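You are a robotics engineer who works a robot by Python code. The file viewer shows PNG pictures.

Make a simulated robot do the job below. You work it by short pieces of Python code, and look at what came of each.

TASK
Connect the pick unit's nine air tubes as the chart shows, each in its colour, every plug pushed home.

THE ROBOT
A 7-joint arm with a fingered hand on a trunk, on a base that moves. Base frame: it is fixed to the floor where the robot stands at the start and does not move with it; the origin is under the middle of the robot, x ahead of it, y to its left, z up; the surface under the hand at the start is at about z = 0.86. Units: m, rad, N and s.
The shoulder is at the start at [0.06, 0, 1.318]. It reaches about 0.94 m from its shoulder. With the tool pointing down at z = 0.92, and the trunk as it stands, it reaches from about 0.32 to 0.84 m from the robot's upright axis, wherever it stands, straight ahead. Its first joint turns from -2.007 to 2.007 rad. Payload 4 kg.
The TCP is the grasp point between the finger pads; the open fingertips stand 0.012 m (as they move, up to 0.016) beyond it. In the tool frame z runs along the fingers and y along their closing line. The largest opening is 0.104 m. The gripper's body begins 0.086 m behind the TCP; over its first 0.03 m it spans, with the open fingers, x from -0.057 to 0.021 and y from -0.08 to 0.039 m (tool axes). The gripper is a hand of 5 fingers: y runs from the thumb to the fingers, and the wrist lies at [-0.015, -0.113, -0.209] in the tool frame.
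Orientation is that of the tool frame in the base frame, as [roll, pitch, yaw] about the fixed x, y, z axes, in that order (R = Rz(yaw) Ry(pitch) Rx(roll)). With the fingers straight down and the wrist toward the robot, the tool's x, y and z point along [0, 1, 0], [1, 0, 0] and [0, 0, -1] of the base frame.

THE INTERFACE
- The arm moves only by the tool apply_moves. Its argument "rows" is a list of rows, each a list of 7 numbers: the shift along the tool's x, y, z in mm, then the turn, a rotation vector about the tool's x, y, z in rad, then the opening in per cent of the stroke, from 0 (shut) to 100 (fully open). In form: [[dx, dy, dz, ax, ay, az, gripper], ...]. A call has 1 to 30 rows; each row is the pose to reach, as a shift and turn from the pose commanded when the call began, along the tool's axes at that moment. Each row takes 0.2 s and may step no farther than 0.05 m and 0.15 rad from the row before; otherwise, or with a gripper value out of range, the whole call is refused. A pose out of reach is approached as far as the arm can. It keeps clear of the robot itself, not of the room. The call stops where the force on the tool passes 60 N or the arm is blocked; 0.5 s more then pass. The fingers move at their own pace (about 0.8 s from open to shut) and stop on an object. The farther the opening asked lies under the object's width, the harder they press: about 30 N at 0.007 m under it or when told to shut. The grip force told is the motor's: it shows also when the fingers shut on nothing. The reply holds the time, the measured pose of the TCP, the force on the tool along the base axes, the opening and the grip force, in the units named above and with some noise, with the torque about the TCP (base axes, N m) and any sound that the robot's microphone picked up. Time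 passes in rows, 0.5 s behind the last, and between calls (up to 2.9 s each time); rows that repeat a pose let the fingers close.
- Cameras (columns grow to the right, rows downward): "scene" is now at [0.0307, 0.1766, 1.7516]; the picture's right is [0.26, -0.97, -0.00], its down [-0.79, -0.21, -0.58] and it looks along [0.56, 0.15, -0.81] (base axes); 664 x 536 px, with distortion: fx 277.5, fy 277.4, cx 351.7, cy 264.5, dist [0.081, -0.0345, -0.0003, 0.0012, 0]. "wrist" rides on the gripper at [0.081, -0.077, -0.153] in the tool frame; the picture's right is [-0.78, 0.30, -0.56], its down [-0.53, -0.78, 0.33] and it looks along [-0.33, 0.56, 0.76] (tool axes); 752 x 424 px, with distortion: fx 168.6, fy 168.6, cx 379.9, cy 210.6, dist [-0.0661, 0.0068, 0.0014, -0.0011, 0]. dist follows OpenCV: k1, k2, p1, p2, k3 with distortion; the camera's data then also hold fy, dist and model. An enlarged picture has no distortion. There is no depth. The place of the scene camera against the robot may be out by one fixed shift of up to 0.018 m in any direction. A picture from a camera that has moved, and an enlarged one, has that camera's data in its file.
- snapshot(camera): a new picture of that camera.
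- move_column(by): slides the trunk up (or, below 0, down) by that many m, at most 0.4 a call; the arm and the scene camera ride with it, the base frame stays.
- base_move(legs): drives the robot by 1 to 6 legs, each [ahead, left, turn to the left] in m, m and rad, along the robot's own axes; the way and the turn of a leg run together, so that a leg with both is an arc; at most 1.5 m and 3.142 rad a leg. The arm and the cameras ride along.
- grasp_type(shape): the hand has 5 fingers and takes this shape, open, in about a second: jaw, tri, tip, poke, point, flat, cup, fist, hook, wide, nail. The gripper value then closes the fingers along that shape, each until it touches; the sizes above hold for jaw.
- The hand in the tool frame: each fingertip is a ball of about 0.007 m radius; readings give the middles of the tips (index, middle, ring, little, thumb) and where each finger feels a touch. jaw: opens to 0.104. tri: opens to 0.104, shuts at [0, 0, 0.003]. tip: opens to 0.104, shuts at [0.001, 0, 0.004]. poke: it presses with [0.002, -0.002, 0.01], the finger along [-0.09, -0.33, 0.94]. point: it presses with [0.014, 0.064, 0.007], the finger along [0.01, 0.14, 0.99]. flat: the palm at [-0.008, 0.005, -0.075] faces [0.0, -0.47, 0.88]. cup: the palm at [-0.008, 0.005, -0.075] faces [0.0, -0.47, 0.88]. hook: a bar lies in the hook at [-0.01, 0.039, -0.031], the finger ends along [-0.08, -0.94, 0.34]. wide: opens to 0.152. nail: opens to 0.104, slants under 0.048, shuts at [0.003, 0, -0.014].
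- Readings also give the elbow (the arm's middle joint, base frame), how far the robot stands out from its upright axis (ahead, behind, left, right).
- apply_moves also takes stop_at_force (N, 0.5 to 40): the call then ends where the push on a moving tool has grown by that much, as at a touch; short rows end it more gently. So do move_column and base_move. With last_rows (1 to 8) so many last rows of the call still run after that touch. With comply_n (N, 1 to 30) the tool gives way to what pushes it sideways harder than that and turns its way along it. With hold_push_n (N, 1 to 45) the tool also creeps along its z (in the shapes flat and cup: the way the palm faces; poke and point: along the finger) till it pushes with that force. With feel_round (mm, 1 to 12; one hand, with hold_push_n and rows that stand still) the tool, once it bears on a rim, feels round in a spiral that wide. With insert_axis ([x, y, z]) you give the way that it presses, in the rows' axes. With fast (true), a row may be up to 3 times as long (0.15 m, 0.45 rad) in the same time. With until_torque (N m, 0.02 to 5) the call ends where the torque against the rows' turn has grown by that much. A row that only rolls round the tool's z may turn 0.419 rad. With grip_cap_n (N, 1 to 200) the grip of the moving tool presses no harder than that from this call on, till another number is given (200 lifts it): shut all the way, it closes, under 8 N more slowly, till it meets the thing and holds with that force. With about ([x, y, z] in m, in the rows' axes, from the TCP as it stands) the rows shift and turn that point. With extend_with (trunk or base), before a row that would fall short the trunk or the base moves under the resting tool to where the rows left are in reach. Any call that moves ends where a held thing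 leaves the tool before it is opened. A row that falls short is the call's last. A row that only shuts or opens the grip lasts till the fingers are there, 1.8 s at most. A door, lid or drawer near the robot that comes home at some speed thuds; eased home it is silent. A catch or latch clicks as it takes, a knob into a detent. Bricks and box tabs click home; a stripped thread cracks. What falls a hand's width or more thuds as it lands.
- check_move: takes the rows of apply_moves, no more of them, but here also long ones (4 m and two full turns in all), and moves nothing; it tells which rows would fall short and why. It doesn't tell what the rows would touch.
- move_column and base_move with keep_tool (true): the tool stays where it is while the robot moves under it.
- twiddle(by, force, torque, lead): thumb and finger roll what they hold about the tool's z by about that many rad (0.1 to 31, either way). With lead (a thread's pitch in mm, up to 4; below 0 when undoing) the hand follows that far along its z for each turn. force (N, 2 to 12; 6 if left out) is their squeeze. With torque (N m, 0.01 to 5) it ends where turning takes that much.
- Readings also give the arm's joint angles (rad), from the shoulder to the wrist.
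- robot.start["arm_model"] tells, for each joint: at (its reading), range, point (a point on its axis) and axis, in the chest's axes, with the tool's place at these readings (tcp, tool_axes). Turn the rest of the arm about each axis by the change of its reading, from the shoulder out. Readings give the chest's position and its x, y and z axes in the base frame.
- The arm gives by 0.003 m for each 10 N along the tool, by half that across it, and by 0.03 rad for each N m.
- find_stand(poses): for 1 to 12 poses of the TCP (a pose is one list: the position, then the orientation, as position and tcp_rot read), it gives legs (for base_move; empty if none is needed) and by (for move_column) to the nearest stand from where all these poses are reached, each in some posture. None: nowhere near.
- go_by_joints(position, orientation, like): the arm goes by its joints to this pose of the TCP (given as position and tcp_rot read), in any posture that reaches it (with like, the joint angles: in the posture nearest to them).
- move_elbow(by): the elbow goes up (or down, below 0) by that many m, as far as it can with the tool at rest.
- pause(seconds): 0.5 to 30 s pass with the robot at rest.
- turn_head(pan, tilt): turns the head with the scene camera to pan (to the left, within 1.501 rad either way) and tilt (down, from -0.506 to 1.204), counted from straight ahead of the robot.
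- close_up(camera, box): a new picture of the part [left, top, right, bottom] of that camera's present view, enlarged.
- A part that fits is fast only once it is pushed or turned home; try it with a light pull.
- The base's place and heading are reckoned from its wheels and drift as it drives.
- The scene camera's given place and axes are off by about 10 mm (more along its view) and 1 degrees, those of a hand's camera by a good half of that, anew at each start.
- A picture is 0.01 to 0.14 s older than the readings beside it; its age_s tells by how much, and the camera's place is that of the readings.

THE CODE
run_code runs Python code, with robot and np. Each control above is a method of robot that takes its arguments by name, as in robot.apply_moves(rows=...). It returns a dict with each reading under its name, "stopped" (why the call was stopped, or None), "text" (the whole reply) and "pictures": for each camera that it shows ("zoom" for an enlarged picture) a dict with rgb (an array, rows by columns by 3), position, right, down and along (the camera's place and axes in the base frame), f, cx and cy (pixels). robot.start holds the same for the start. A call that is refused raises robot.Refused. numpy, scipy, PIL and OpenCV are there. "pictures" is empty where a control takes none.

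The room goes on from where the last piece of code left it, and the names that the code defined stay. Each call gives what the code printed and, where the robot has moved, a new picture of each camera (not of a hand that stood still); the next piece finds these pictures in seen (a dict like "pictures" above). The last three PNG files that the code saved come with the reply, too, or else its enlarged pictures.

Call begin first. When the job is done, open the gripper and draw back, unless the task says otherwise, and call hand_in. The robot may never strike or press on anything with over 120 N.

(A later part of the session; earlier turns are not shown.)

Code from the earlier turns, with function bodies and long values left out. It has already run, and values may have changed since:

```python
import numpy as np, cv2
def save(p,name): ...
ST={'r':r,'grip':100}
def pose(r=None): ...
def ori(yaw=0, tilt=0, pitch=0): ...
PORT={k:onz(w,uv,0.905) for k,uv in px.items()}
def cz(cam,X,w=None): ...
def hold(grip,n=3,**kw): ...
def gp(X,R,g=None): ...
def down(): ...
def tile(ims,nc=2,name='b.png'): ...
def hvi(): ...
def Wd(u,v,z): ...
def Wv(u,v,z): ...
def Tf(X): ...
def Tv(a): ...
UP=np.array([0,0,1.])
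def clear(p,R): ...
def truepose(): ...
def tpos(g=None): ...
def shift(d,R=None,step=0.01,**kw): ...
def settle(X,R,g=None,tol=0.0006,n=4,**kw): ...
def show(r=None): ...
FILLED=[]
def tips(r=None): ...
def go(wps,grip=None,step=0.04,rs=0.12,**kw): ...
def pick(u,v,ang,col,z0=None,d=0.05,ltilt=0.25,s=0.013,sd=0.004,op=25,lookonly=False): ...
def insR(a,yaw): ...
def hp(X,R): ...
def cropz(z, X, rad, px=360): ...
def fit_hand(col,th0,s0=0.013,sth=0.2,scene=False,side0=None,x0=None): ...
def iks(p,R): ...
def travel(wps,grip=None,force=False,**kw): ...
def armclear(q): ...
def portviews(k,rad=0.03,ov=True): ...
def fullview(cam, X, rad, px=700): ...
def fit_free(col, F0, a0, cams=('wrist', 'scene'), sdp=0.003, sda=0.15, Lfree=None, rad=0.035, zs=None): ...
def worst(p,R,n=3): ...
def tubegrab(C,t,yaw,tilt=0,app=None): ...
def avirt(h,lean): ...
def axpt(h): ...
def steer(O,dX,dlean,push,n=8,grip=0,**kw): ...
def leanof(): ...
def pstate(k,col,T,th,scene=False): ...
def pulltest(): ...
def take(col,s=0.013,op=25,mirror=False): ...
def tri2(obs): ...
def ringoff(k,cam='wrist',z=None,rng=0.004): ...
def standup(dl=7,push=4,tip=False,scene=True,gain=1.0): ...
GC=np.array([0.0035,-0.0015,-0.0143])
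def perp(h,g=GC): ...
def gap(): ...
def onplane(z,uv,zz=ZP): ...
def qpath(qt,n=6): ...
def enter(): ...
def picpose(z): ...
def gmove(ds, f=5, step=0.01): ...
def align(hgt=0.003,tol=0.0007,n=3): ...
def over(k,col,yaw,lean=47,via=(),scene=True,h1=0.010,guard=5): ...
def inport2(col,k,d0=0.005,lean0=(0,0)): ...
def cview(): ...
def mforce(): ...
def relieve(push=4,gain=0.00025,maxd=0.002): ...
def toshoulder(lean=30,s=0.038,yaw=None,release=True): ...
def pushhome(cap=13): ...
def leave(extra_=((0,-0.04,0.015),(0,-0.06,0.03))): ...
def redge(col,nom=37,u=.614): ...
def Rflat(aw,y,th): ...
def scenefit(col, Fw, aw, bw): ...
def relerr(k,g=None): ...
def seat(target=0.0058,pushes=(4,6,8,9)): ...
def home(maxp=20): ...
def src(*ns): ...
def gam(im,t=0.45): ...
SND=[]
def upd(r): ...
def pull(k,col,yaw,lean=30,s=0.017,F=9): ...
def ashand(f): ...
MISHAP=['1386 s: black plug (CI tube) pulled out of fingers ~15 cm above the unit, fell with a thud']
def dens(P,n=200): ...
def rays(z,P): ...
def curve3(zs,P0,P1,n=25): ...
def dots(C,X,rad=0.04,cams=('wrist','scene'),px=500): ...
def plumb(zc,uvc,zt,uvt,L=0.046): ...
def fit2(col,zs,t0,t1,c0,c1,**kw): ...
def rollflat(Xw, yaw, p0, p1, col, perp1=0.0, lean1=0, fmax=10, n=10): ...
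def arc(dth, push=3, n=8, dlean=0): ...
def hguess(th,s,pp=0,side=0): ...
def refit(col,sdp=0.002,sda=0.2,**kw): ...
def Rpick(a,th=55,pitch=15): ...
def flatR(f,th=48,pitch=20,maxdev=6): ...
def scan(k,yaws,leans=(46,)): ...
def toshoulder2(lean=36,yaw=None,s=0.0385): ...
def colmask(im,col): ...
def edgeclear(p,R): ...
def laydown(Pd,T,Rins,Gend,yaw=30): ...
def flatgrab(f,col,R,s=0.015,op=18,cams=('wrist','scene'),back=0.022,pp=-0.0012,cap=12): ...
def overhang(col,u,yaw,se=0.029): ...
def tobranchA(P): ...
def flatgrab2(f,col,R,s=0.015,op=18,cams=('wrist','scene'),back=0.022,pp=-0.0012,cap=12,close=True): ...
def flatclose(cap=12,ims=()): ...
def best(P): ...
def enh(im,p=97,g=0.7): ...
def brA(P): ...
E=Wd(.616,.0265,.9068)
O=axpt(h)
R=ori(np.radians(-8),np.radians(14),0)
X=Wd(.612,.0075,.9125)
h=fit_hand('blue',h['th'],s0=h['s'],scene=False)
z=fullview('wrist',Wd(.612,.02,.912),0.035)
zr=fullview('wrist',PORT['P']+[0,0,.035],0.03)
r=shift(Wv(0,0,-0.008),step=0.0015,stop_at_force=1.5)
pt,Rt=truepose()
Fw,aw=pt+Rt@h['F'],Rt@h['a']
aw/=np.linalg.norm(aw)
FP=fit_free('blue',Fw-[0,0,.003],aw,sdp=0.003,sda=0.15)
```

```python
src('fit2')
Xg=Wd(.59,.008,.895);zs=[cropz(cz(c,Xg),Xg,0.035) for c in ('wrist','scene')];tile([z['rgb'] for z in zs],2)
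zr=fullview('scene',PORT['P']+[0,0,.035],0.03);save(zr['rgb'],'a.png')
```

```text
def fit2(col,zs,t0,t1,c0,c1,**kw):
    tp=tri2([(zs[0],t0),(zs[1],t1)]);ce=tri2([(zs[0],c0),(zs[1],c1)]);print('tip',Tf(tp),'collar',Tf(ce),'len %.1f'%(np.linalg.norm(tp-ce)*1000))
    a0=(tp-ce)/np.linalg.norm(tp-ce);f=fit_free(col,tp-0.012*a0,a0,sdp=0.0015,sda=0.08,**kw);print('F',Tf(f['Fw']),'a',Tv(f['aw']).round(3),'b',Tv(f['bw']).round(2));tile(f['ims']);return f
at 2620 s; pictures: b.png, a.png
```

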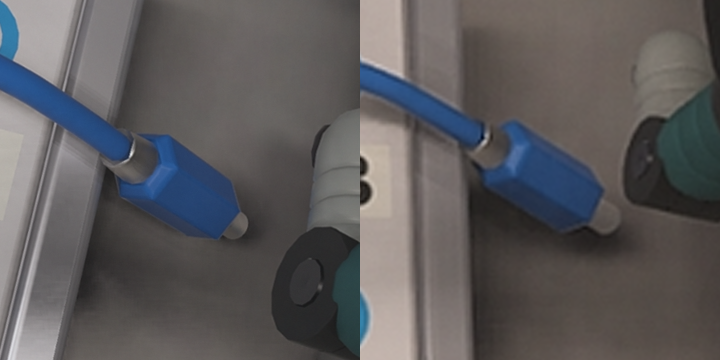

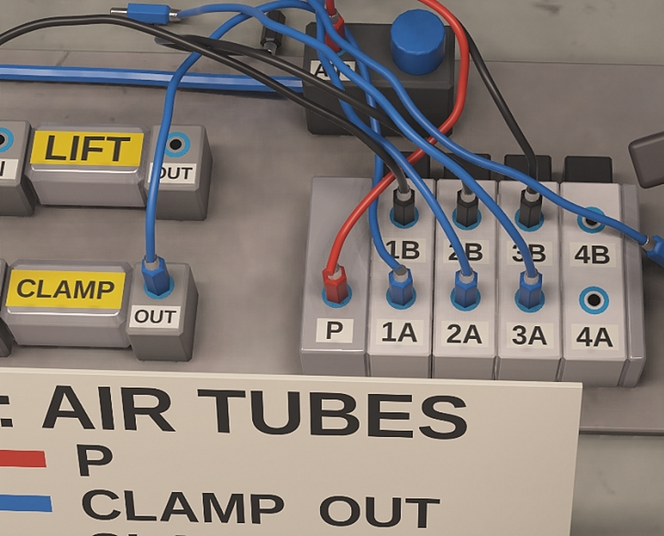

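```python
FP=fit2('blue',zs,(236,226),(606-360,220),(120,150),(478-360,140))
for th in (40,45):
  for pitch in (-10,10,30,50):
    R=flatR(FP,th,pitch,maxdev=8)
    n=R@np.array([0,0,1.]);n=n-FP['aw']*(n@FP['aw']);n/=np.linalg.norm(n);X=FP['Fw']-0.014*FP['aw']+0.0005*n
    print(th,pitch,clear(*gp(X,R,GC)),worst(*gp(X,R,GC)),'cam',Tf(gp(X,R,GC)[0]+R@[.081,-.077,-.153]).round(3))
```

```text
tip [ 0.585  -0.0061  0.8883] collar [0.5875 0.0232 0.9177] len 41.6
free fit: tip [ 0.5854 -0.0069  0.8862] axis [-0.05 -0.69 -0.72] Lfree 52.0 score 908 spread 0.1
F [0.586  0.0014 0.8949] a [-0.047 -0.688 -0.725] b [ 0.87 -0.38  0.3 ]
flat pitch 4, used -4
40 -10 {'chart': 0.008, 'wall': 0.324, 'table': 0.039, 'unit': 0.002, 'plugs': 0.051} [(0, 6, 0.0018), (0, 1, 0.0061), (0, 0, 0.01)] cam [0.516 0.106 1.035]
flat pitch 4, used 10
40 10 {'chart': 0.042, 'wall': 0.321, 'table': 0.034, 'unit': 0.004, 'plugs': 0.057} [(0, 2, 0.0044), (0, 0, 0.0065), (0, 3, 0.0089)] cam [0.523 0.093 1.047]
flat pitch 4, used 12
40 30 {'chart': 0.047, 'wall': 0.321, 'table': 0.034, 'unit': 0.004, 'plugs': 0.056} [(0, 2, 0.0035), (0, 0, 0.0061), (0, 3, 0.0081)] cam [0.524 0.091 1.049]
flat pitch 64, used 56
40 50 {'chart': 0.106, 'wall': 0.278, 'table': 0.018, 'unit': -0.009, 'plugs': 0.035} [(1, 3, -0.0085), (0, 2, -0.0075), (0, 3, -0.0057)] cam [0.572 0.062 1.073]
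flat pitch 4, used -4
45 -10 {'chart': 0.022, 'wall': 0.325, 'table': 0.039, 'unit': 0.002, 'plugs': 0.057} [(0, 6, 0.0023), (0, 1, 0.0062), (9, 12, 0.0089)] cam [0.514 0.095 1.041]
flat pitch 4, used 10
45 10 {'chart': 0.055, 'wall': 0.321, 'table': 0.035, 'unit': 0.005, 'plugs': 0.063} [(0, 2, 0.0046), (0, 0, 0.0065), (9, 12, 0.0079)] cam [0.524 0.081 1.054]
flat pitch 4, used 12
45 30 {'chart': 0.06, 'wall': 0.321, 'table': 0.034, 'unit': 0.004, 'plugs': 0.062} [(0, 2, 0.0037), (0, 0, 0.006), (9, 12, 0.0081)] cam [0.526 0.079 1.055]
flat pitch 64, used 56
45 50 {'chart': 0.117, 'wall': 0.269, 'table': 0.018, 'unit': -0.009, 'plugs': 0.037} [(1, 3, -0.0085), (0, 2, -0.0075), (0, 3, -0.0045)] cam [0.583 0.054 1.075]
at 2620 s; pictures: b.png
```

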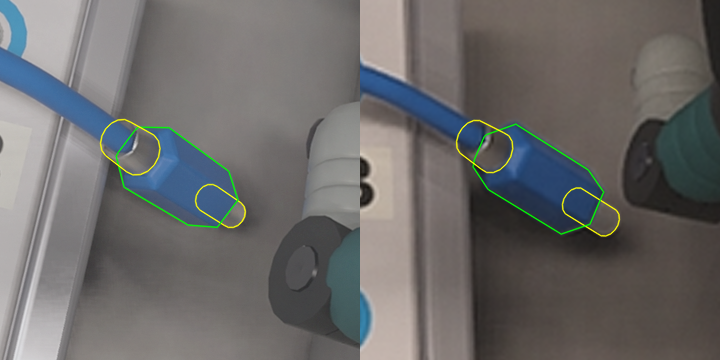

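```python
R=flatR(FP,43,8,maxdev=6)
n=R@np.array([0,0,1.]);n=n-FP['aw']*(n@FP['aw']);n/=np.linalg.norm(n);X=FP['Fw']-0.014*FP['aw']
q0=np.array(ST['r']['joint angles']);S=sorted(iks(*gp(X,R,GC)),key=lambda q:np.linalg.norm(q-q0))[:1];print([(np.round(q,2).tolist(),armclear(q)) for q in S],clear(*gp(X,R,GC)),clear(*gp(X-0.022*n,R,GC)))
if armclear(S[0])[1]>0.015:
    flatgrab2(FP,'blue',R,s=.014,pp=-.0008,close=False,op=16,cams=('wrist',));print(Tv(mforce()))
    save(enh(hvi()),'a.png')
```

```text
flat pitch 4, used 8
[([-0.02, 1.15, -0.04, 2.19, -0.06, -0.74, 0.04], (array([0.562, 0.003, 1.453]), np.float64(0.04)))] {'chart': 0.045, 'wall': 0.321, 'table': 0.036, 'unit': 0.006, 'plugs': 0.061} {'chart': 0.059, 'wall': 0.319, 'table': 0.051, 'unit': 0.017, 'plugs': 0.08}
{'chart': 0.044, 'wall': 0.321, 'table': 0.035, 'unit': 0.005, 'plugs': 0.061} reach 0.322
G [ 0.5881 -0.0053  0.9214] F [-0.3, -0.2, 0.3] elbow [ 0.551 -0.042  1.471] arm-chart 0.054 q [0.127, 1.089, 0.03, 2.218, -0.075, -0.712, -0.086] 
free fit: tip [ 0.5864 -0.006   0.8859] axis [-0.05 -0.69 -0.72] Lfree 14.9 score 313 spread 0.5
moved [ 1.   1.  -0.4]
G-X [0.9 1.3 0.3]
G [0.5908 0.0122 0.9046] F [-0.6, -0.7, 0.0] elbow [ 0.561 -0.028  1.454] arm-chart 0.041 q [0.08, 1.143, 0.044, 2.185, -0.021, -0.733, -0.087] 
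[-0.8745 -0.2918  0.    ]
at 2625 s; pictures: scene, wrist, b.png, a.png
```

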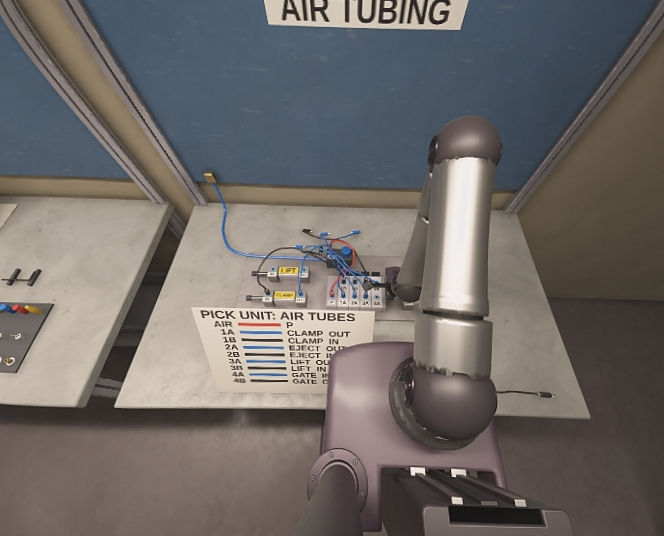

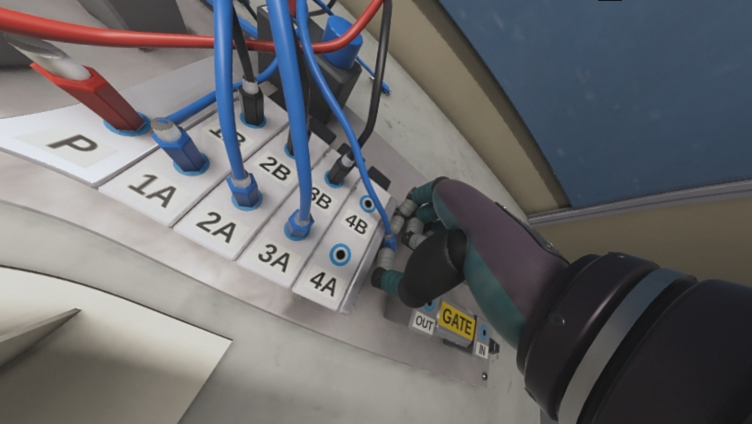

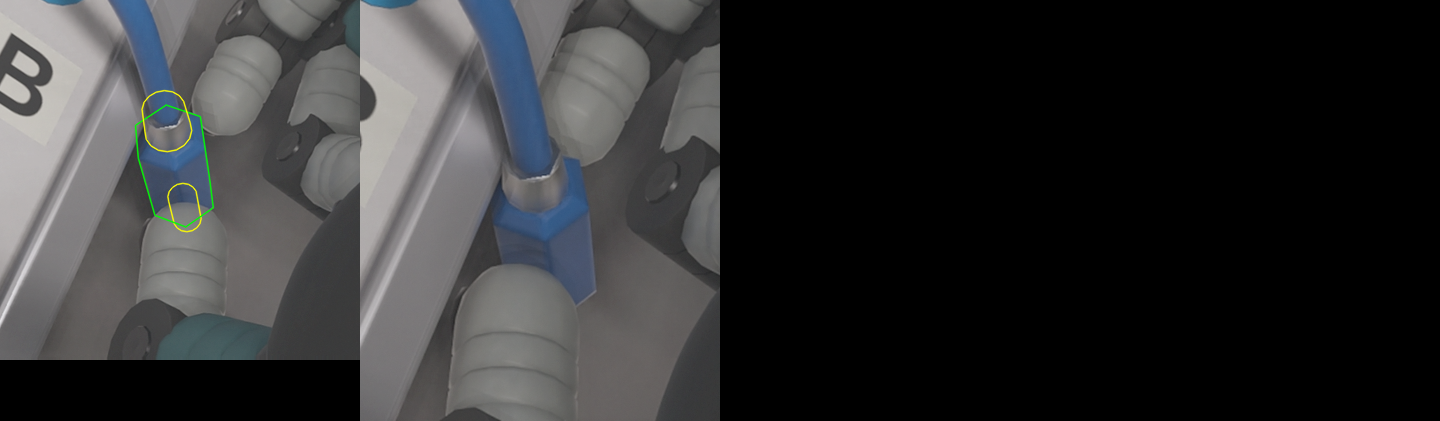

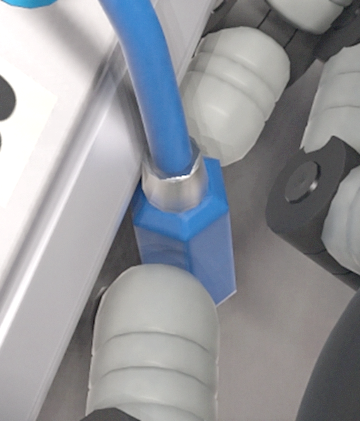

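```python
h=flatclose(12);print(gap())
hold(0,3,grip_cap_n=17);tips()
r=shift(Wv(0,-0.003,0.03),step=0.008,stop_at_force=4);tips();show()
h=fit_hand('blue',h['th'],s0=h['s'],scene=False);ST['h']=h;print(np.round(perp(h),4),gap());tile([h['im'],hvi()],4,'a.png')
scan('A4',(25,30,35,40),(45,))
```

```text
w 0.0086 gf 7.9 F [0.5, -0.1, -0.2] i [2.3, 10.3, -13.9] t [3.1, -12.7, -16.1] touch [1.8, 4.7, -10.9] [0.9, -7.1, -13.0] 
w 0.007 gf 12.4 F [-0.6, -1.0, 0.4] i [4.6, 10.0, -13.1] t [3.1, -12.7, -16.1] touch [0.8, 4.9, -10.0] [1.7, -6.8, -12.1] 
hand fit: s 16.6 theta 43.7 side -0.4 roll 0.4 off [-0.3  0.4 -0.3] tip [-16.2  -1.2   5.8] score 266 spread 0.2mm 
[-0.0004  0.0161  0.0005]
22.946459421880316
w 0.0055 gf 17.1 F [-0.3, -0.8, -0.4] i [6.2, 8.7, -13.4] t [2.5, -12.4, -14.6] touch [3.3, 5.9, -10.4] [1.9, -6.7, -11.3] 
w 0.0054 gf 17.3 F [-0.3, 0.6, -1.4] i [3.0, 9.5, -12.1] t [2.9, -13.0, -15.3] touch [1.1, 4.4, -9.9] [1.2, -8.0, -11.0] 
G [0.5904 0.009  0.9344] F [-0.3, 0.6, -1.4] elbow [ 0.543 -0.03   1.487] arm-chart 0.047 q [0.093, 1.037, 0.045, 2.239, -0.033, -0.679, -0.084] 
hand fit: s 14.5 theta 42.6 side -2.9 roll -3.9 off [0.1 0.2 0.1] tip [-14.9  -2.9   5.9] score 322 spread 0.8mm 
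[0.0001 0.0153 0.    ] 22.72663635472702
25 45 ins 0.009 0.013 0.073 | shoulder 0.027 0.013 0.042
30 45 ins 0.009 0.011 0.081 | shoulder 0.027 0.012 0.049
35 45 ins 0.006 0.007 0.089 | shoulder 0.027 0.012 0.056
40 45 ins 0.005 0.003 0.096 | shoulder 0.027 0.012 0.063
at 2631 s; pictures: scene, wrist, b.png, a.png
```

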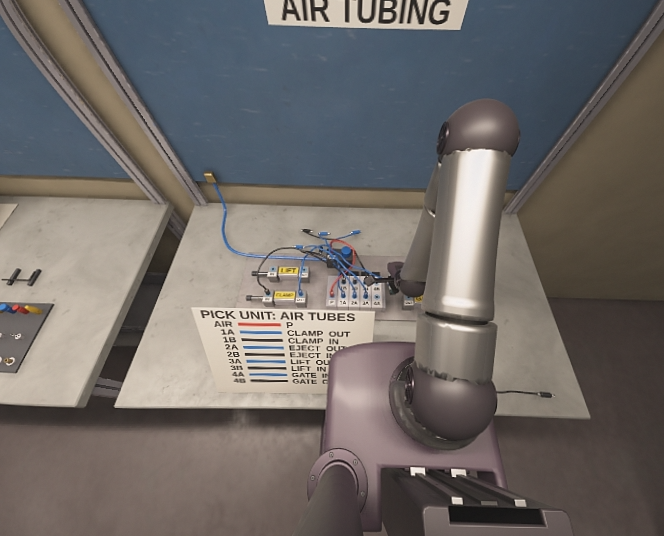

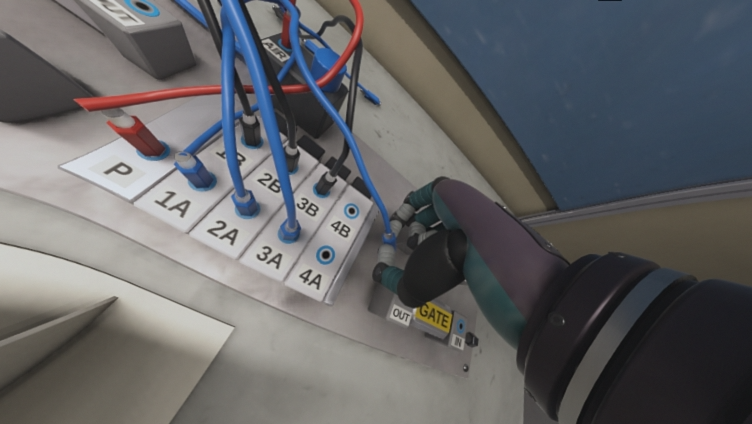

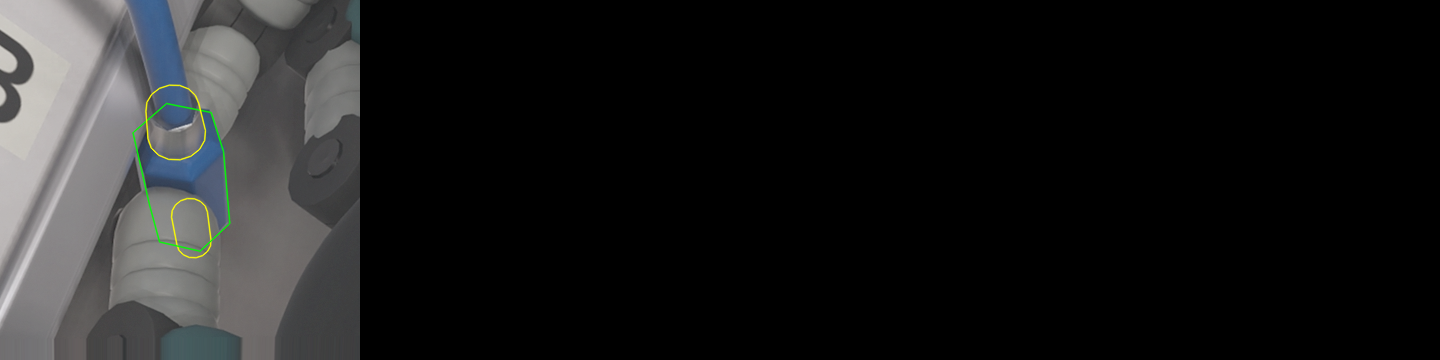

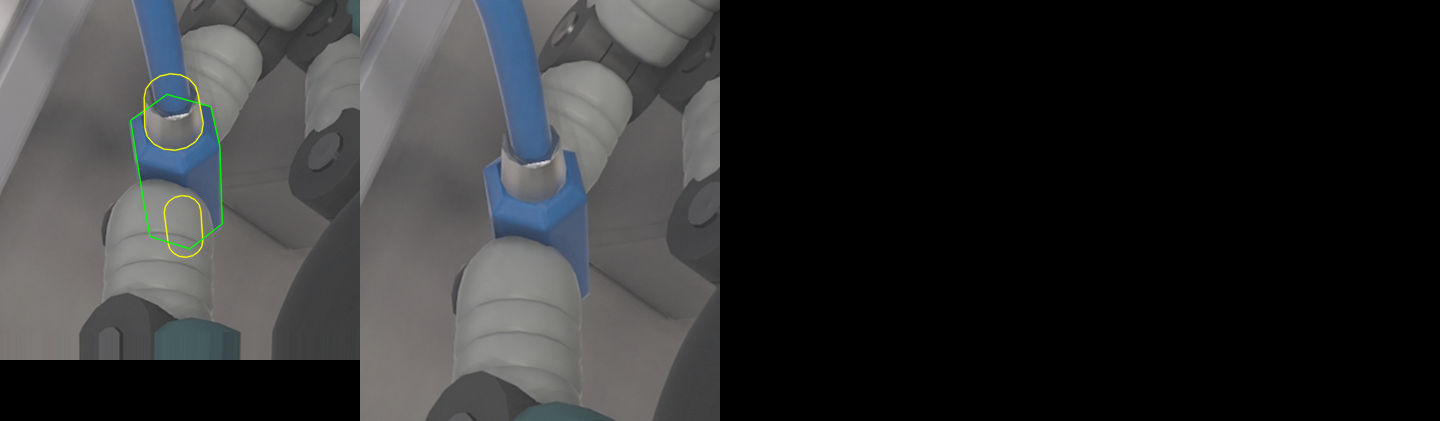

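```python
Xr=PORT['P']+[0,0,.035];ZR=[fullview('wrist',Xr,0.02),cropz(cz('scene',Xr),Xr,0.03)];tile([z['rgb'] for z in ZR],2,'a.png')
h=ST['h'];R=insR(avirt(h,min(h['th'],np.radians(44))),np.radians(30))
r=go([hp(Wd(.585,0.0,.945),pose()[1]),hp(Wd(.575,0.02,.955),R)],step=0.012,stop_at_force=4);show();tips()
h=fit_hand('blue',ST['h']['th'],s0=ST['h']['s'],scene=True);ST['h']=h;print(np.round(perp(h),4))
over('A4','blue',30,48,via=[(Wd(.56,.045,.94),None)],h1=.009,guard=3.5)
```

```text
G [0.5752 0.0183 0.9827] F [-0.2, 0.2, -0.5] elbow [ 0.259 -0.34   1.211] arm-chart 0.200 q [1.522, 1.84, 1.121, 1.939, -1.005, 0.679, -0.354] 
w 0.0054 gf 17.0 F [-0.2, 0.2, -0.5] i [3.0, 9.5, -12.1] t [2.5, -12.4, -15.5] touch [2.0, 5.3, -12.6] [1.9, -6.7, -14.7] 
hand fit: s 15.2 theta 49.8 side -8.1 roll 2.4 off [0.9 0.  1.1] tip [-16.9  -5.2   4.7] score 639 spread 0.6mm [-0.2  0. ]
[0.0013 0.0161 0.0002]
hand fit: s 15.5 theta 58.9 side -5.6 roll 7.6 off [0.8 0.1 1.3] tip [-19.1  -4.9   1. ] score 584 spread 0.5mm [0.3 1.3]
ring A4 wrist off mm -0.5 -1.9 score 25.9
hand fit: s 15.6 theta 58.4 side -4.0 roll 7.6 off [0.6 0.1 1. ] tip [-18.5  -4.3   0.8] score 617 spread 0.7mm [0.9 0.4]
ring A4 wrist off mm 0.7 -1.4 score 35.4
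ring A4 scene off mm 0.8 -0.6 score 20.5
  scene [-1.1 -0.4  6.3] 165  wrist [-1.5 -0.6  6.9]
tip-ring [-1.3 -0.5  6.7]
G [0.5507 0.0551 0.9479] F [-0.4, -0.7, -0.7] elbow [ 0.246 -0.326  1.17 ] arm-chart 0.176 q [1.557, 1.963, 1.005, 1.927, -0.981, 0.632, -0.471] 
{'chart': 0.094, 'wall': 0.345, 'table': 0.068, 'unit': 0.014, 'plugs': 0.013}
at 2642 s; pictures: scene, wrist, a.png, b.png
```

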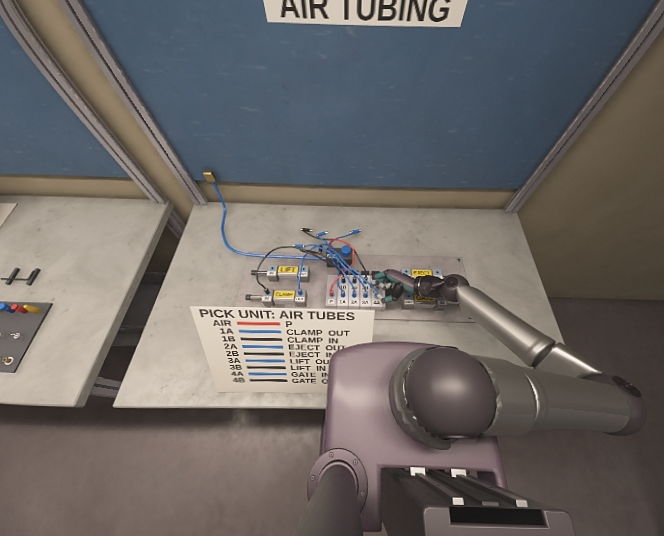

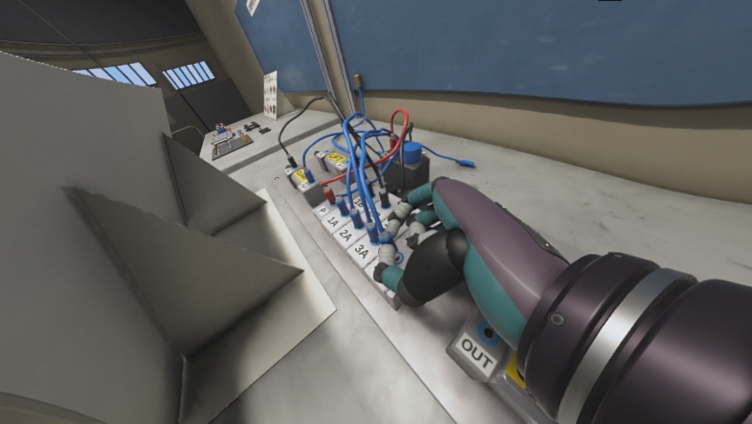

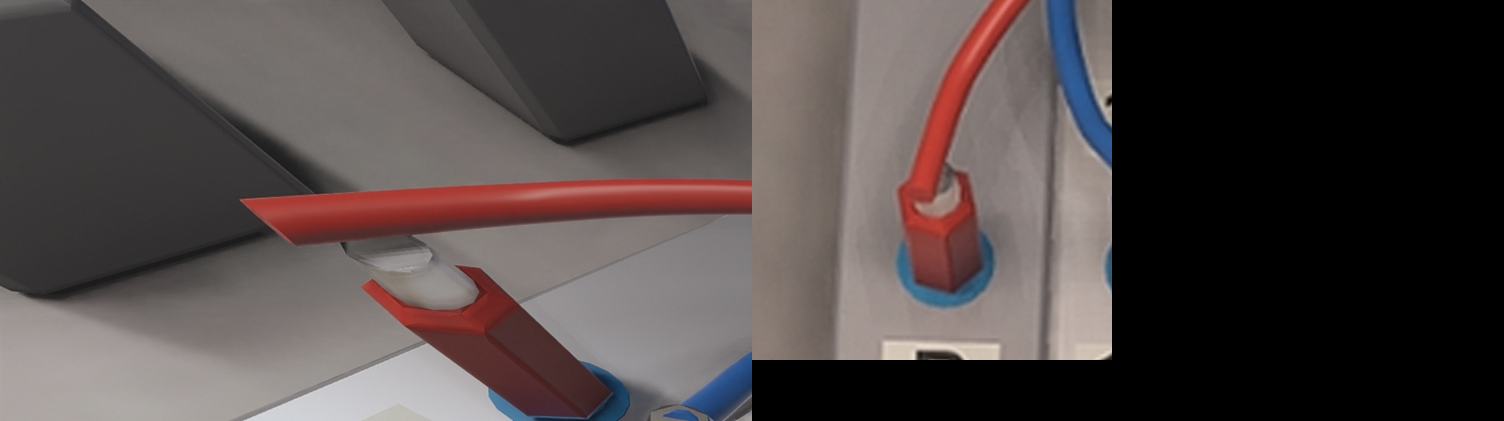

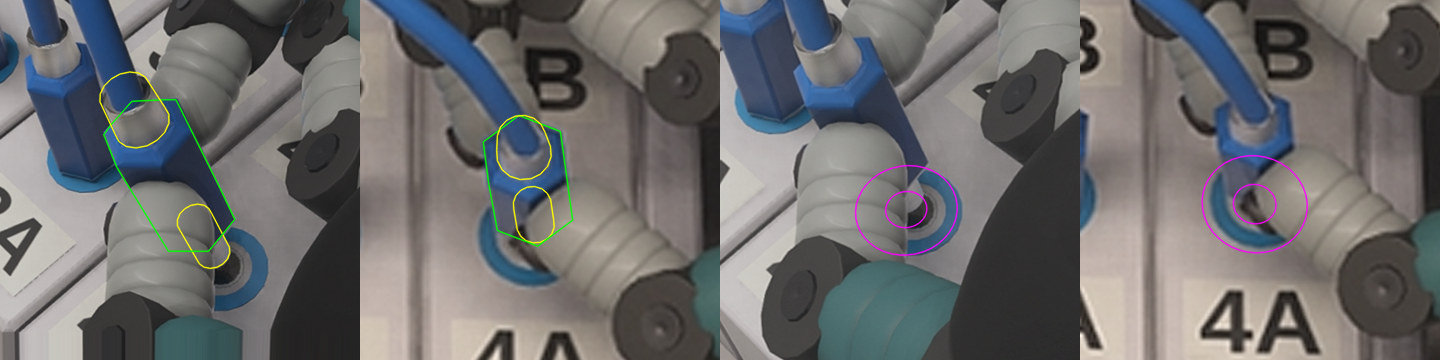

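```python
e=enter()
h=pstate('A4','blue',ST['T'],ST['h']['th'],scene=True);print(np.round(perp(h),4));tile(h['ims']+portviews('A4'),4,'a.png')
if e[2]<-1.2 and np.linalg.norm(e[:2])<1.6:
    h=standup(dl=3,push=3.5,gain=.75);print(np.round(perp(h),4),gap());tile(h['ims']+portviews('A4'),4)
```

```text
ring A4 wrist off mm 0.7 -1.4 score 35.4
ring A4 scene off mm 0.9 -0.4 score 19.9
  scene [-1.2 -0.6  6.2] 165  wrist [-1.5 -0.6  6.9]
tip-ring [-1.4 -0.6  6.8]
ring A4 wrist off mm 0.5 -1.5 score 29.4
ring A4 scene off mm 0.6 -1.1 score 20.5
  scene [0.3 0.4 1. ] 165  wrist [-0.2  0.1  1.6]
tip-ring [-0.   0.3  1.4]
ring A4 wrist off mm -0.3 -1.0 score 30.2
ring A4 scene off mm 0.9 -0.4 score 20.7
  scene [-0.3 -0.6  3.1] 172  wrist [-0.5 -0.5  3.4]
tip-ring [-0.6 -0.5  3.6]
ring A4 wrist off mm 0.7 0.0 score 28.1
ring A4 scene off mm 0.3 -0.9 score 17.5
  scene [1.7 1.1 3.5] 140  wrist [1.  0.  3.5]
tip-ring [1.5 0.7 2.9]

ring A4 wrist off mm 0.8 -1.1 score 31.7
ring A4 scene off mm 3.9 -3.2 score 12.0
tip-ring [ 1.4  1.6 -3.2] by arm -2.6 [-0.1  1.7  1.5]
hand fit: s 14.8 theta 60.5 side -8.5 roll 7.1 off [ 0.6 -0.3  1. ] tip [-17.8  -5.9  -0.6] score 628 spread 0.2mm [-0.4  0.2]
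 lean 47.9 plug axis [ 0.06  -0.215 -0.975] incl 12.9 tip-T [ 0.2  0.2 -2. ] O-T [-1.4  6.  24.2] F [-0.1  1.7  1.5] unit 0.007
[ 0.0015  0.0137 -0.0006]
at 2650 s; pictures: scene, wrist, a.png
```

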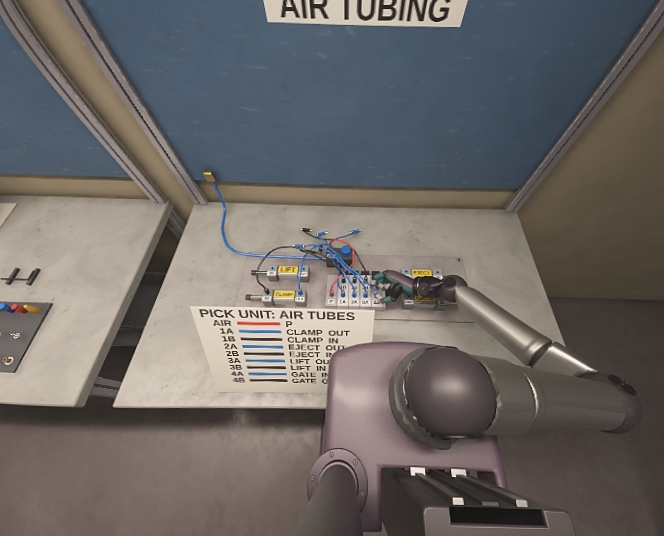

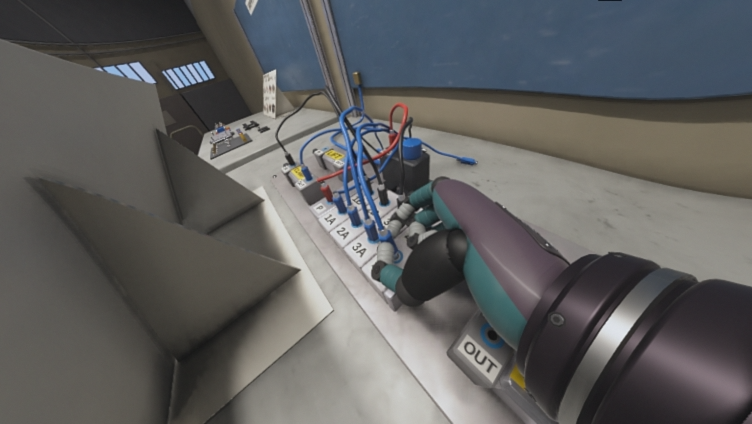

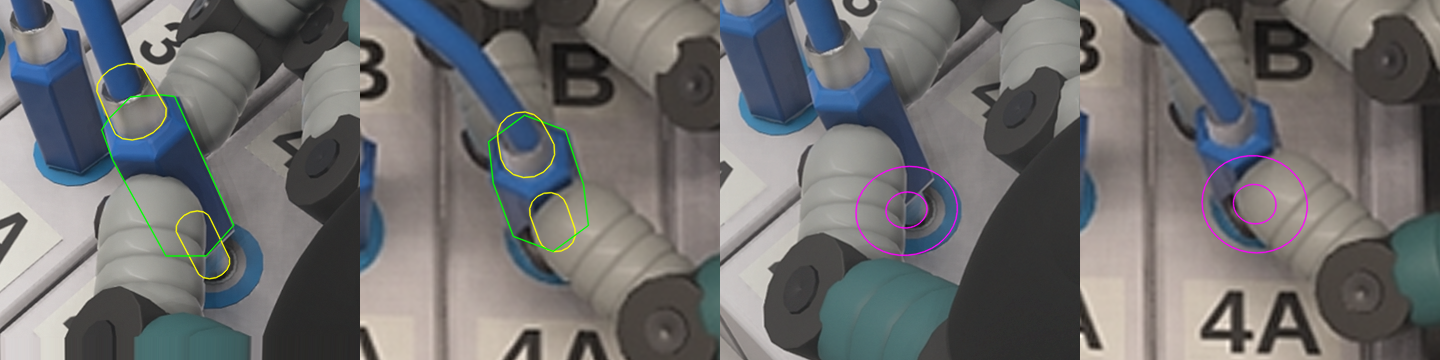

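```python
h=standup(dl=2,push=3.5,gain=.7);print(np.round(perp(h),4),gap());tile(h['ims']+portviews('A4'),4)
```

```text
steer [ 1.  -4.2  0. ]
None []
hand fit: s 15.1 theta 50.3 side -6.2 roll -0.5 off [0.7 0.1 0.8] tip [-15.8  -4.    3.7] score 610 spread 0.2mm [ 0. -0.]
 lean 46.2 plug axis [ 0.023 -0.068 -0.997] incl 4.1 tip-T [ 0.6  0.2 -3.4] O-T [ 0.   2.1 23.6] F [0.1 3.2 3.9] unit 0.009
[0.0015 0.0145 0.0003] 23.31179958733345
at 2652 s; pictures: scene, wrist, b.png
```

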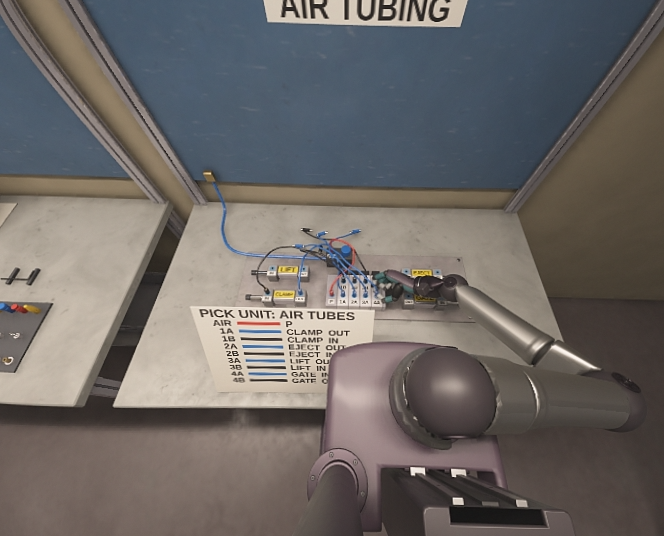

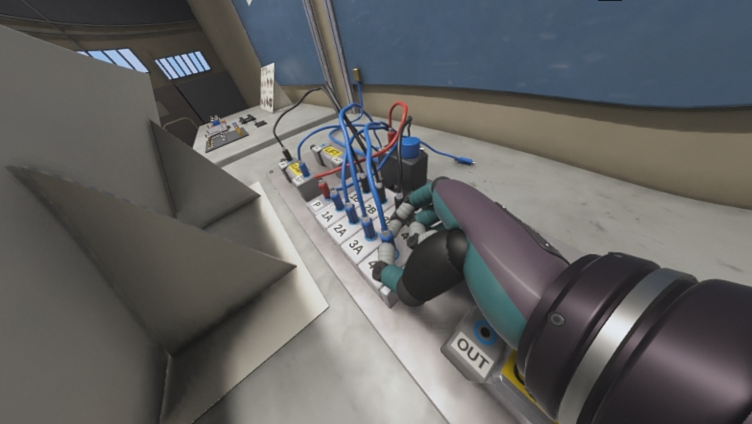

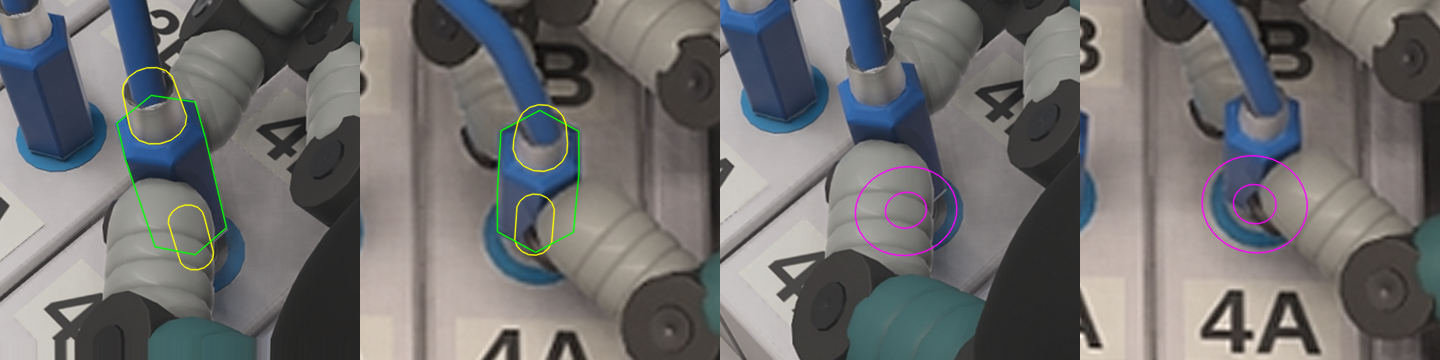

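```python
def seat2(pushes=(6,7,8,8,9),target=6.4):
    k,col=ST['k'],ST['col']
    for p in pushes:
        f=mforce();d=np.array([f[0],f[1],0]);d*=0.00018*max(0,1-1.0/max(np.linalg.norm(d),1e-6))
        r=steer(axpt(ST['h']),d,0,p,n=3);r=hold(0,2,hold_push_n=p,insert_axis=down());e=Tv(tpos(ST['h']['tip'])-ST['T'])*1000;print(p,Tv(mforce()).round(1),'gap %.1f'%gap(),e.round(1))
        if gap()<19 or (e[2]<-target and p>=8): break
    h=pstate(k,col,ST['T'],np.radians(leanof()),scene=True);print(np.round(perp(h),4));tile(h['ims']+portviews(k),4);return (Tv(tpos(h['tip'])-ST['T'])*1000)[2]
d=seat2()
if d<-5.8: f=toshoulder2(lean=35,yaw=28);print(f['d'])
```

```text
6 [-0.4  2.4  3.6] gap 22.0 [-0.1  0.4 -5. ]
7 [-0.2  1.8  6.4] gap 20.7 [-0.   0.5 -5.5]
8 [-0.9  1.7  7.7] gap 21.3 [-1.5  0.5 -6.2]
8 [-0.6  1.7  8.2] gap 21.3 [-1.5  0.5 -6.4]
hand fit: s 13.7 theta 49.2 side -5.0 roll 1.0 off [ 1.  -0.   1.1] tip [-15.7  -3.7   3.7] score 609 spread 0.8mm [-0.1  1.1]
 lean 46.3 plug axis [ 0.027 -0.043 -0.999] incl 2.9 tip-T [-1.2  0.8 -6.3] O-T [-1.9  1.9 19.4] F [-0.2  1.2  6.7] unit 0.007
[0.0011 0.0144 0.0001]
A4 depth 6.0 mm, top leans u -1.3 v 1.6 deg, roll 1, off [-0.  -0.2] score 700
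{'chart': 0.054, 'wall': 0.348, 'table': 0.091, 'unit': 0.036, 'plugs': 0.016}
A4 depth 4.1 mm, top leans u 0.2 v 2.1 deg, roll 1, off [-0.4 -0.2] score 522
corr [ 0.6 -0.5  0.3]
0.004076413051227345
at 2664 s; pictures: scene, wrist, b.png, a.png
```

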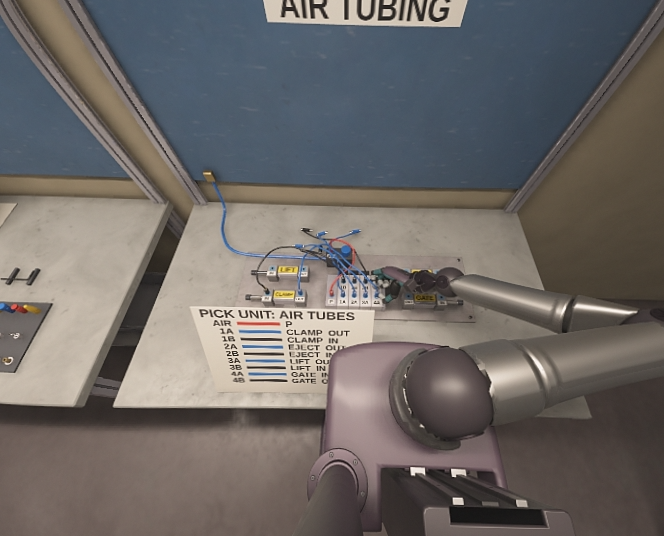

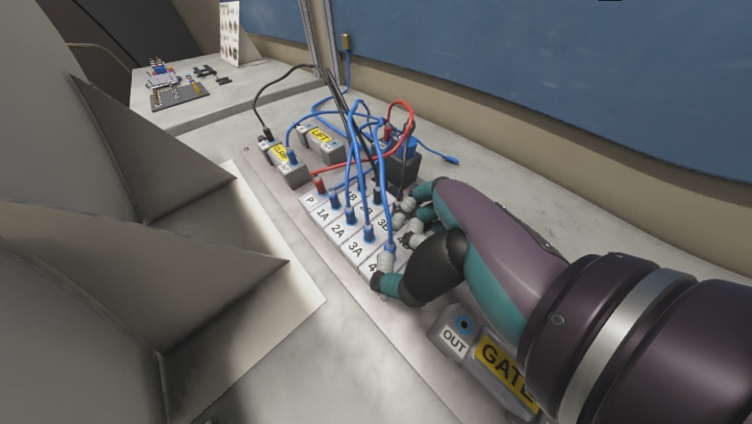

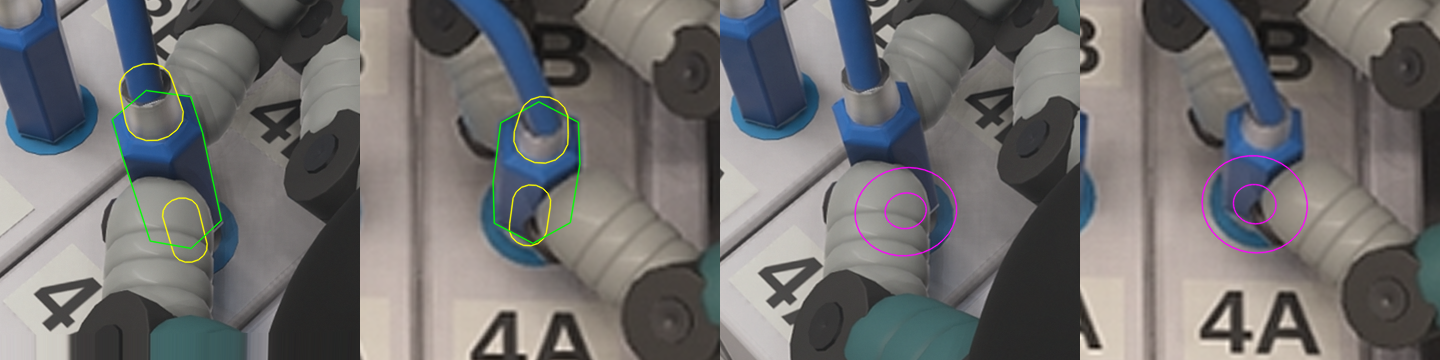

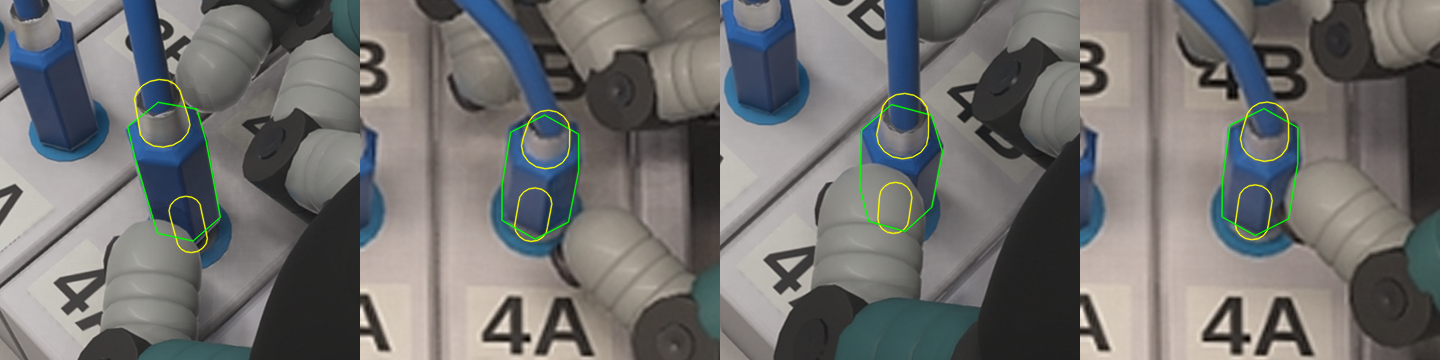

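```python
ok=pushhome();print(ok)
if ok:
    leave(extra_=((.01,-.04,.01),(.01,-.05,.04),(0,-.03,.08)));print(FILLED)
    z=fullview('scene',Wd(.68,.15,.9),0.25);save(z['rgb'],'a.png')
```

```text
w 0.0 gf 13.3 F [1.0, 0.9, 0.1] i [5.1, 5.4, -13.8] t [3.6, -9.6, -15.3] touch None None 
gap 15.149257407543116
4 None [] gap 14.7 [-1.1  0.9 42.7] [ 0.4 -0.   2.9]
8 None [] gap 14.7 [-1.   0.4 43.1] [-0.6  0.6  5.1]
12 None [] gap 14.3 [-0.9  1.1 41.1] [0.2 0.5 9.3]
15 None [] gap 14.3 [-0.9  0.2 40.7] [-0.2 -0.2 11.7]
  !! 2671.9 heard: snap
18 None ['heard: snap'] gap 14.3 [-0.3  1.2 35.5] [0.7 0.3 9.4]
w 0.0 gf 13.0 F [0.5, 0.6, 9.4] i [4.5, 4.7, -14.0] t [2.8, -9.4, -15.9] touch None None 
True
G [ 0.5815 -0.0819  1.086 ] F [0.0, 0.3, -0.3] elbow [ 0.217 -0.352  1.32 ] arm-chart 0.225 q [1.641, 1.545, 1.311, 1.944, -0.799, 0.853, -0.391] 
['AIR', 'P', 'CO', 'A1', 'CI', 'B1', 'A2', 'B2', 'A3', 'B3', 'A4']
at 2687 s; pictures: scene, wrist, b.png, a.png
```

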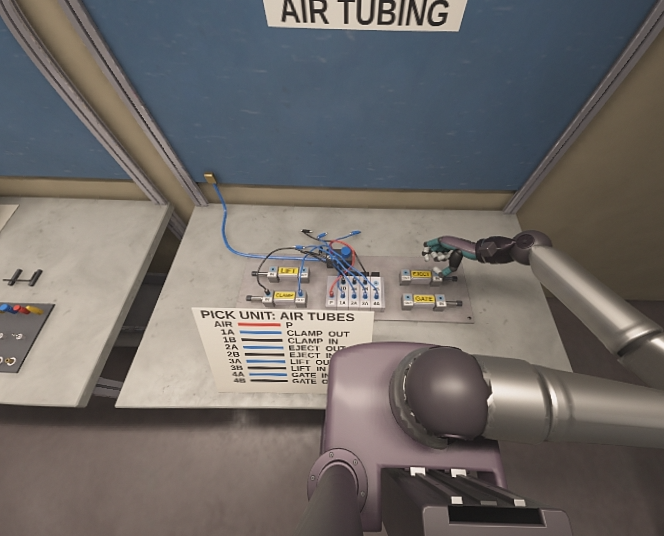

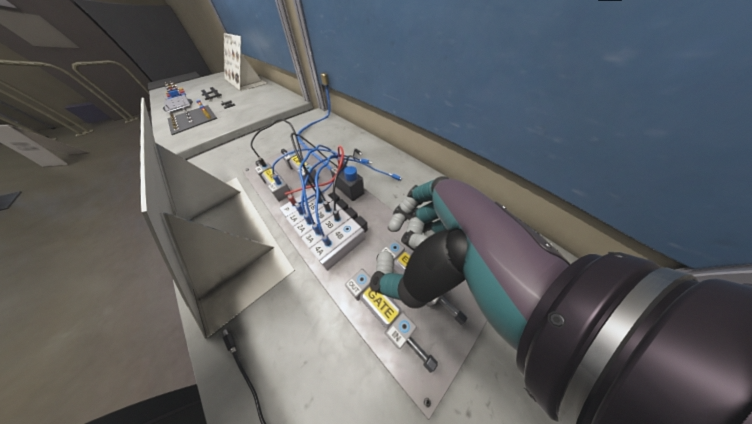

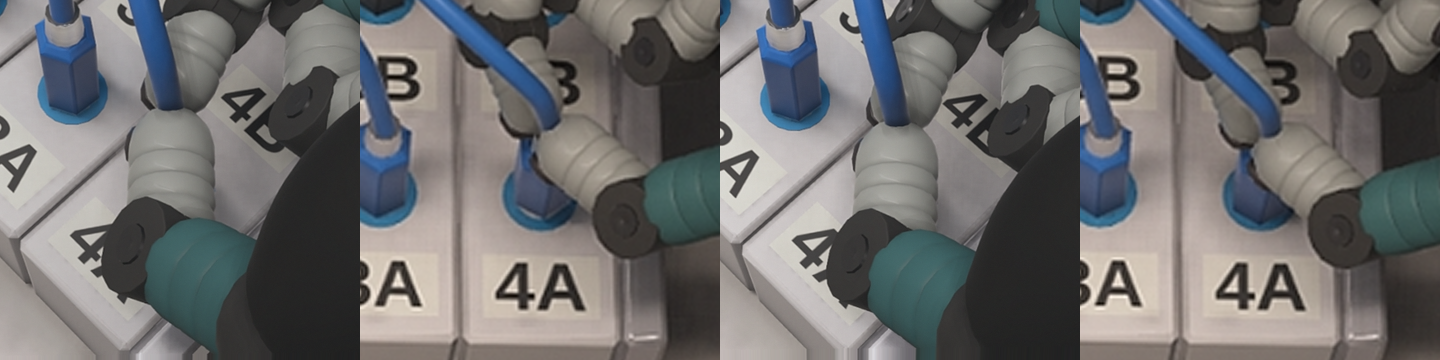

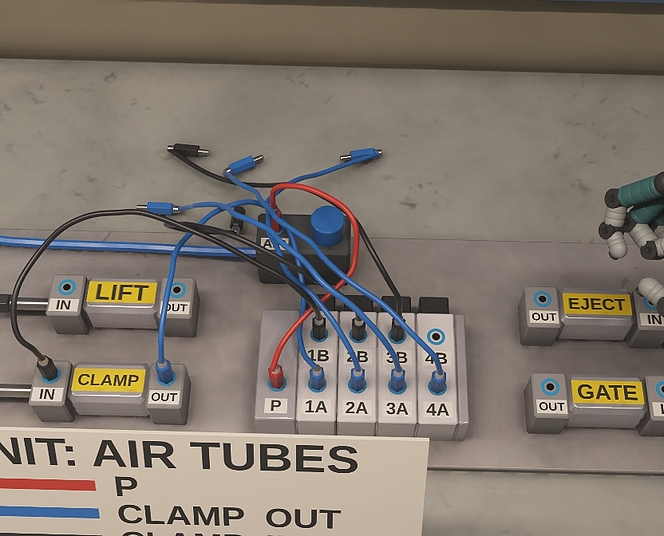

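```python
Te=tri2([(ZR[0],(267,222)),(ZR[1],(922-752,192))]);Tc=tri2([(ZR[0],(388,250)),(ZR[1],(940-752,184))]);print('tube end',Tf(Te),'collar top',Tf(Tc),'diff mm',(Tv(Te-Tc)*1000).round(1))
print(MISHAP);print(SND)
travel([gp(Wd(.62,-.22,1.2),ori(np.radians(15),np.radians(20)))],step=0.03)
tobranchA(gp(Wd(.62,-.22,1.22),ori(np.radians(15),np.radians(20))));show()
```

```text
tube end [0.5456 0.1986 0.956 ] collar top [0.5507 0.1964 0.95  ] diff mm [-5.1  2.2  5.9]
['1386 s: black plug (CI tube) pulled out of fingers ~15 cm above the unit, fell with a thud', '2100 s: blue plug popped out of pinch at the manifold edge (no fall), fingers touched manifold side 3 N']
[(1385.8, 'heard: thud'), (1603.9, 'heard: snap'), (1753.0, 'heard: snap'), (1956.9, 'heard: snap'), (2196.2, 'heard: snap'), (2423.2, 'heard: snap'), (2671.9, 'heard: snap')]
[ 0.73  0.5  -0.14  1.76 -2.22 -1.09  1.6 ]
G [ 0.6201 -0.2194  1.2194] F [0.5, 0.4, -0.3] elbow [ 0.37  -0.112  1.619] arm-chart 0.224 q [0.709, 0.497, -0.176, 1.763, -2.204, -1.105, 1.599] 
G [ 0.6201 -0.2194  1.2194] F [0.5, 0.4, -0.3] elbow [ 0.37  -0.112  1.619] arm-chart 0.224 q [0.709, 0.497, -0.176, 1.763, -2.204, -1.105, 1.599]
at 2692 s; pictures: scene, wrist
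```

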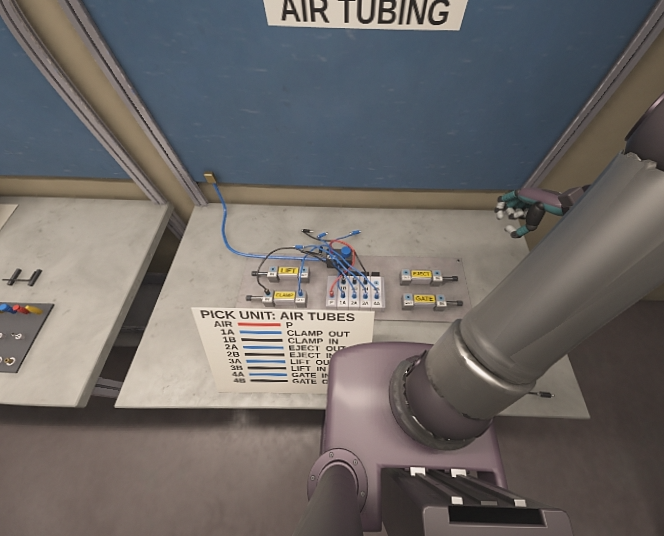

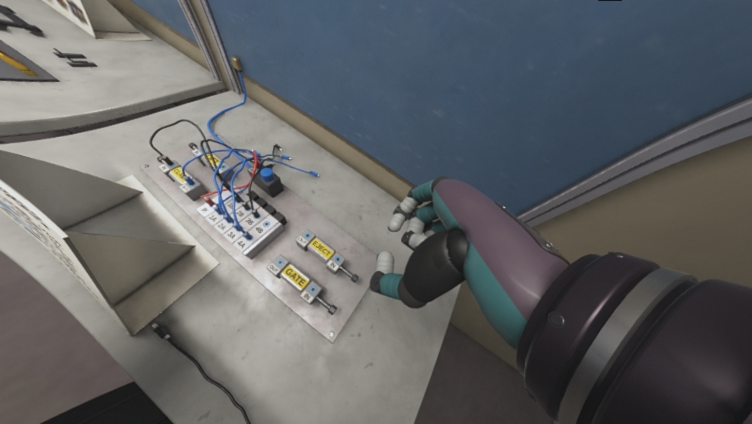

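```python
travel([gp(Wd(.50,-.38,1.08),ori(np.radians(0),np.radians(14)))],step=0.03)
pick(.29,-.41,-90,'black',lookonly=True,sd=.008);show()
```

```text
fit mid [ 0.2921 -0.4155  0.866 ] ang -92.7 el 0.0 score 0.85 313
G [ 0.2691 -0.3974  0.9099] F [-0.4, 0.1, -0.3] elbow [ 0.258 -0.341  1.406] arm-chart 0.226 q [1.517, 1.29, -0.326, 1.497, -2.037, -1.117, 0.674]
at 2700 s; pictures: scene, wrist, b.png
```

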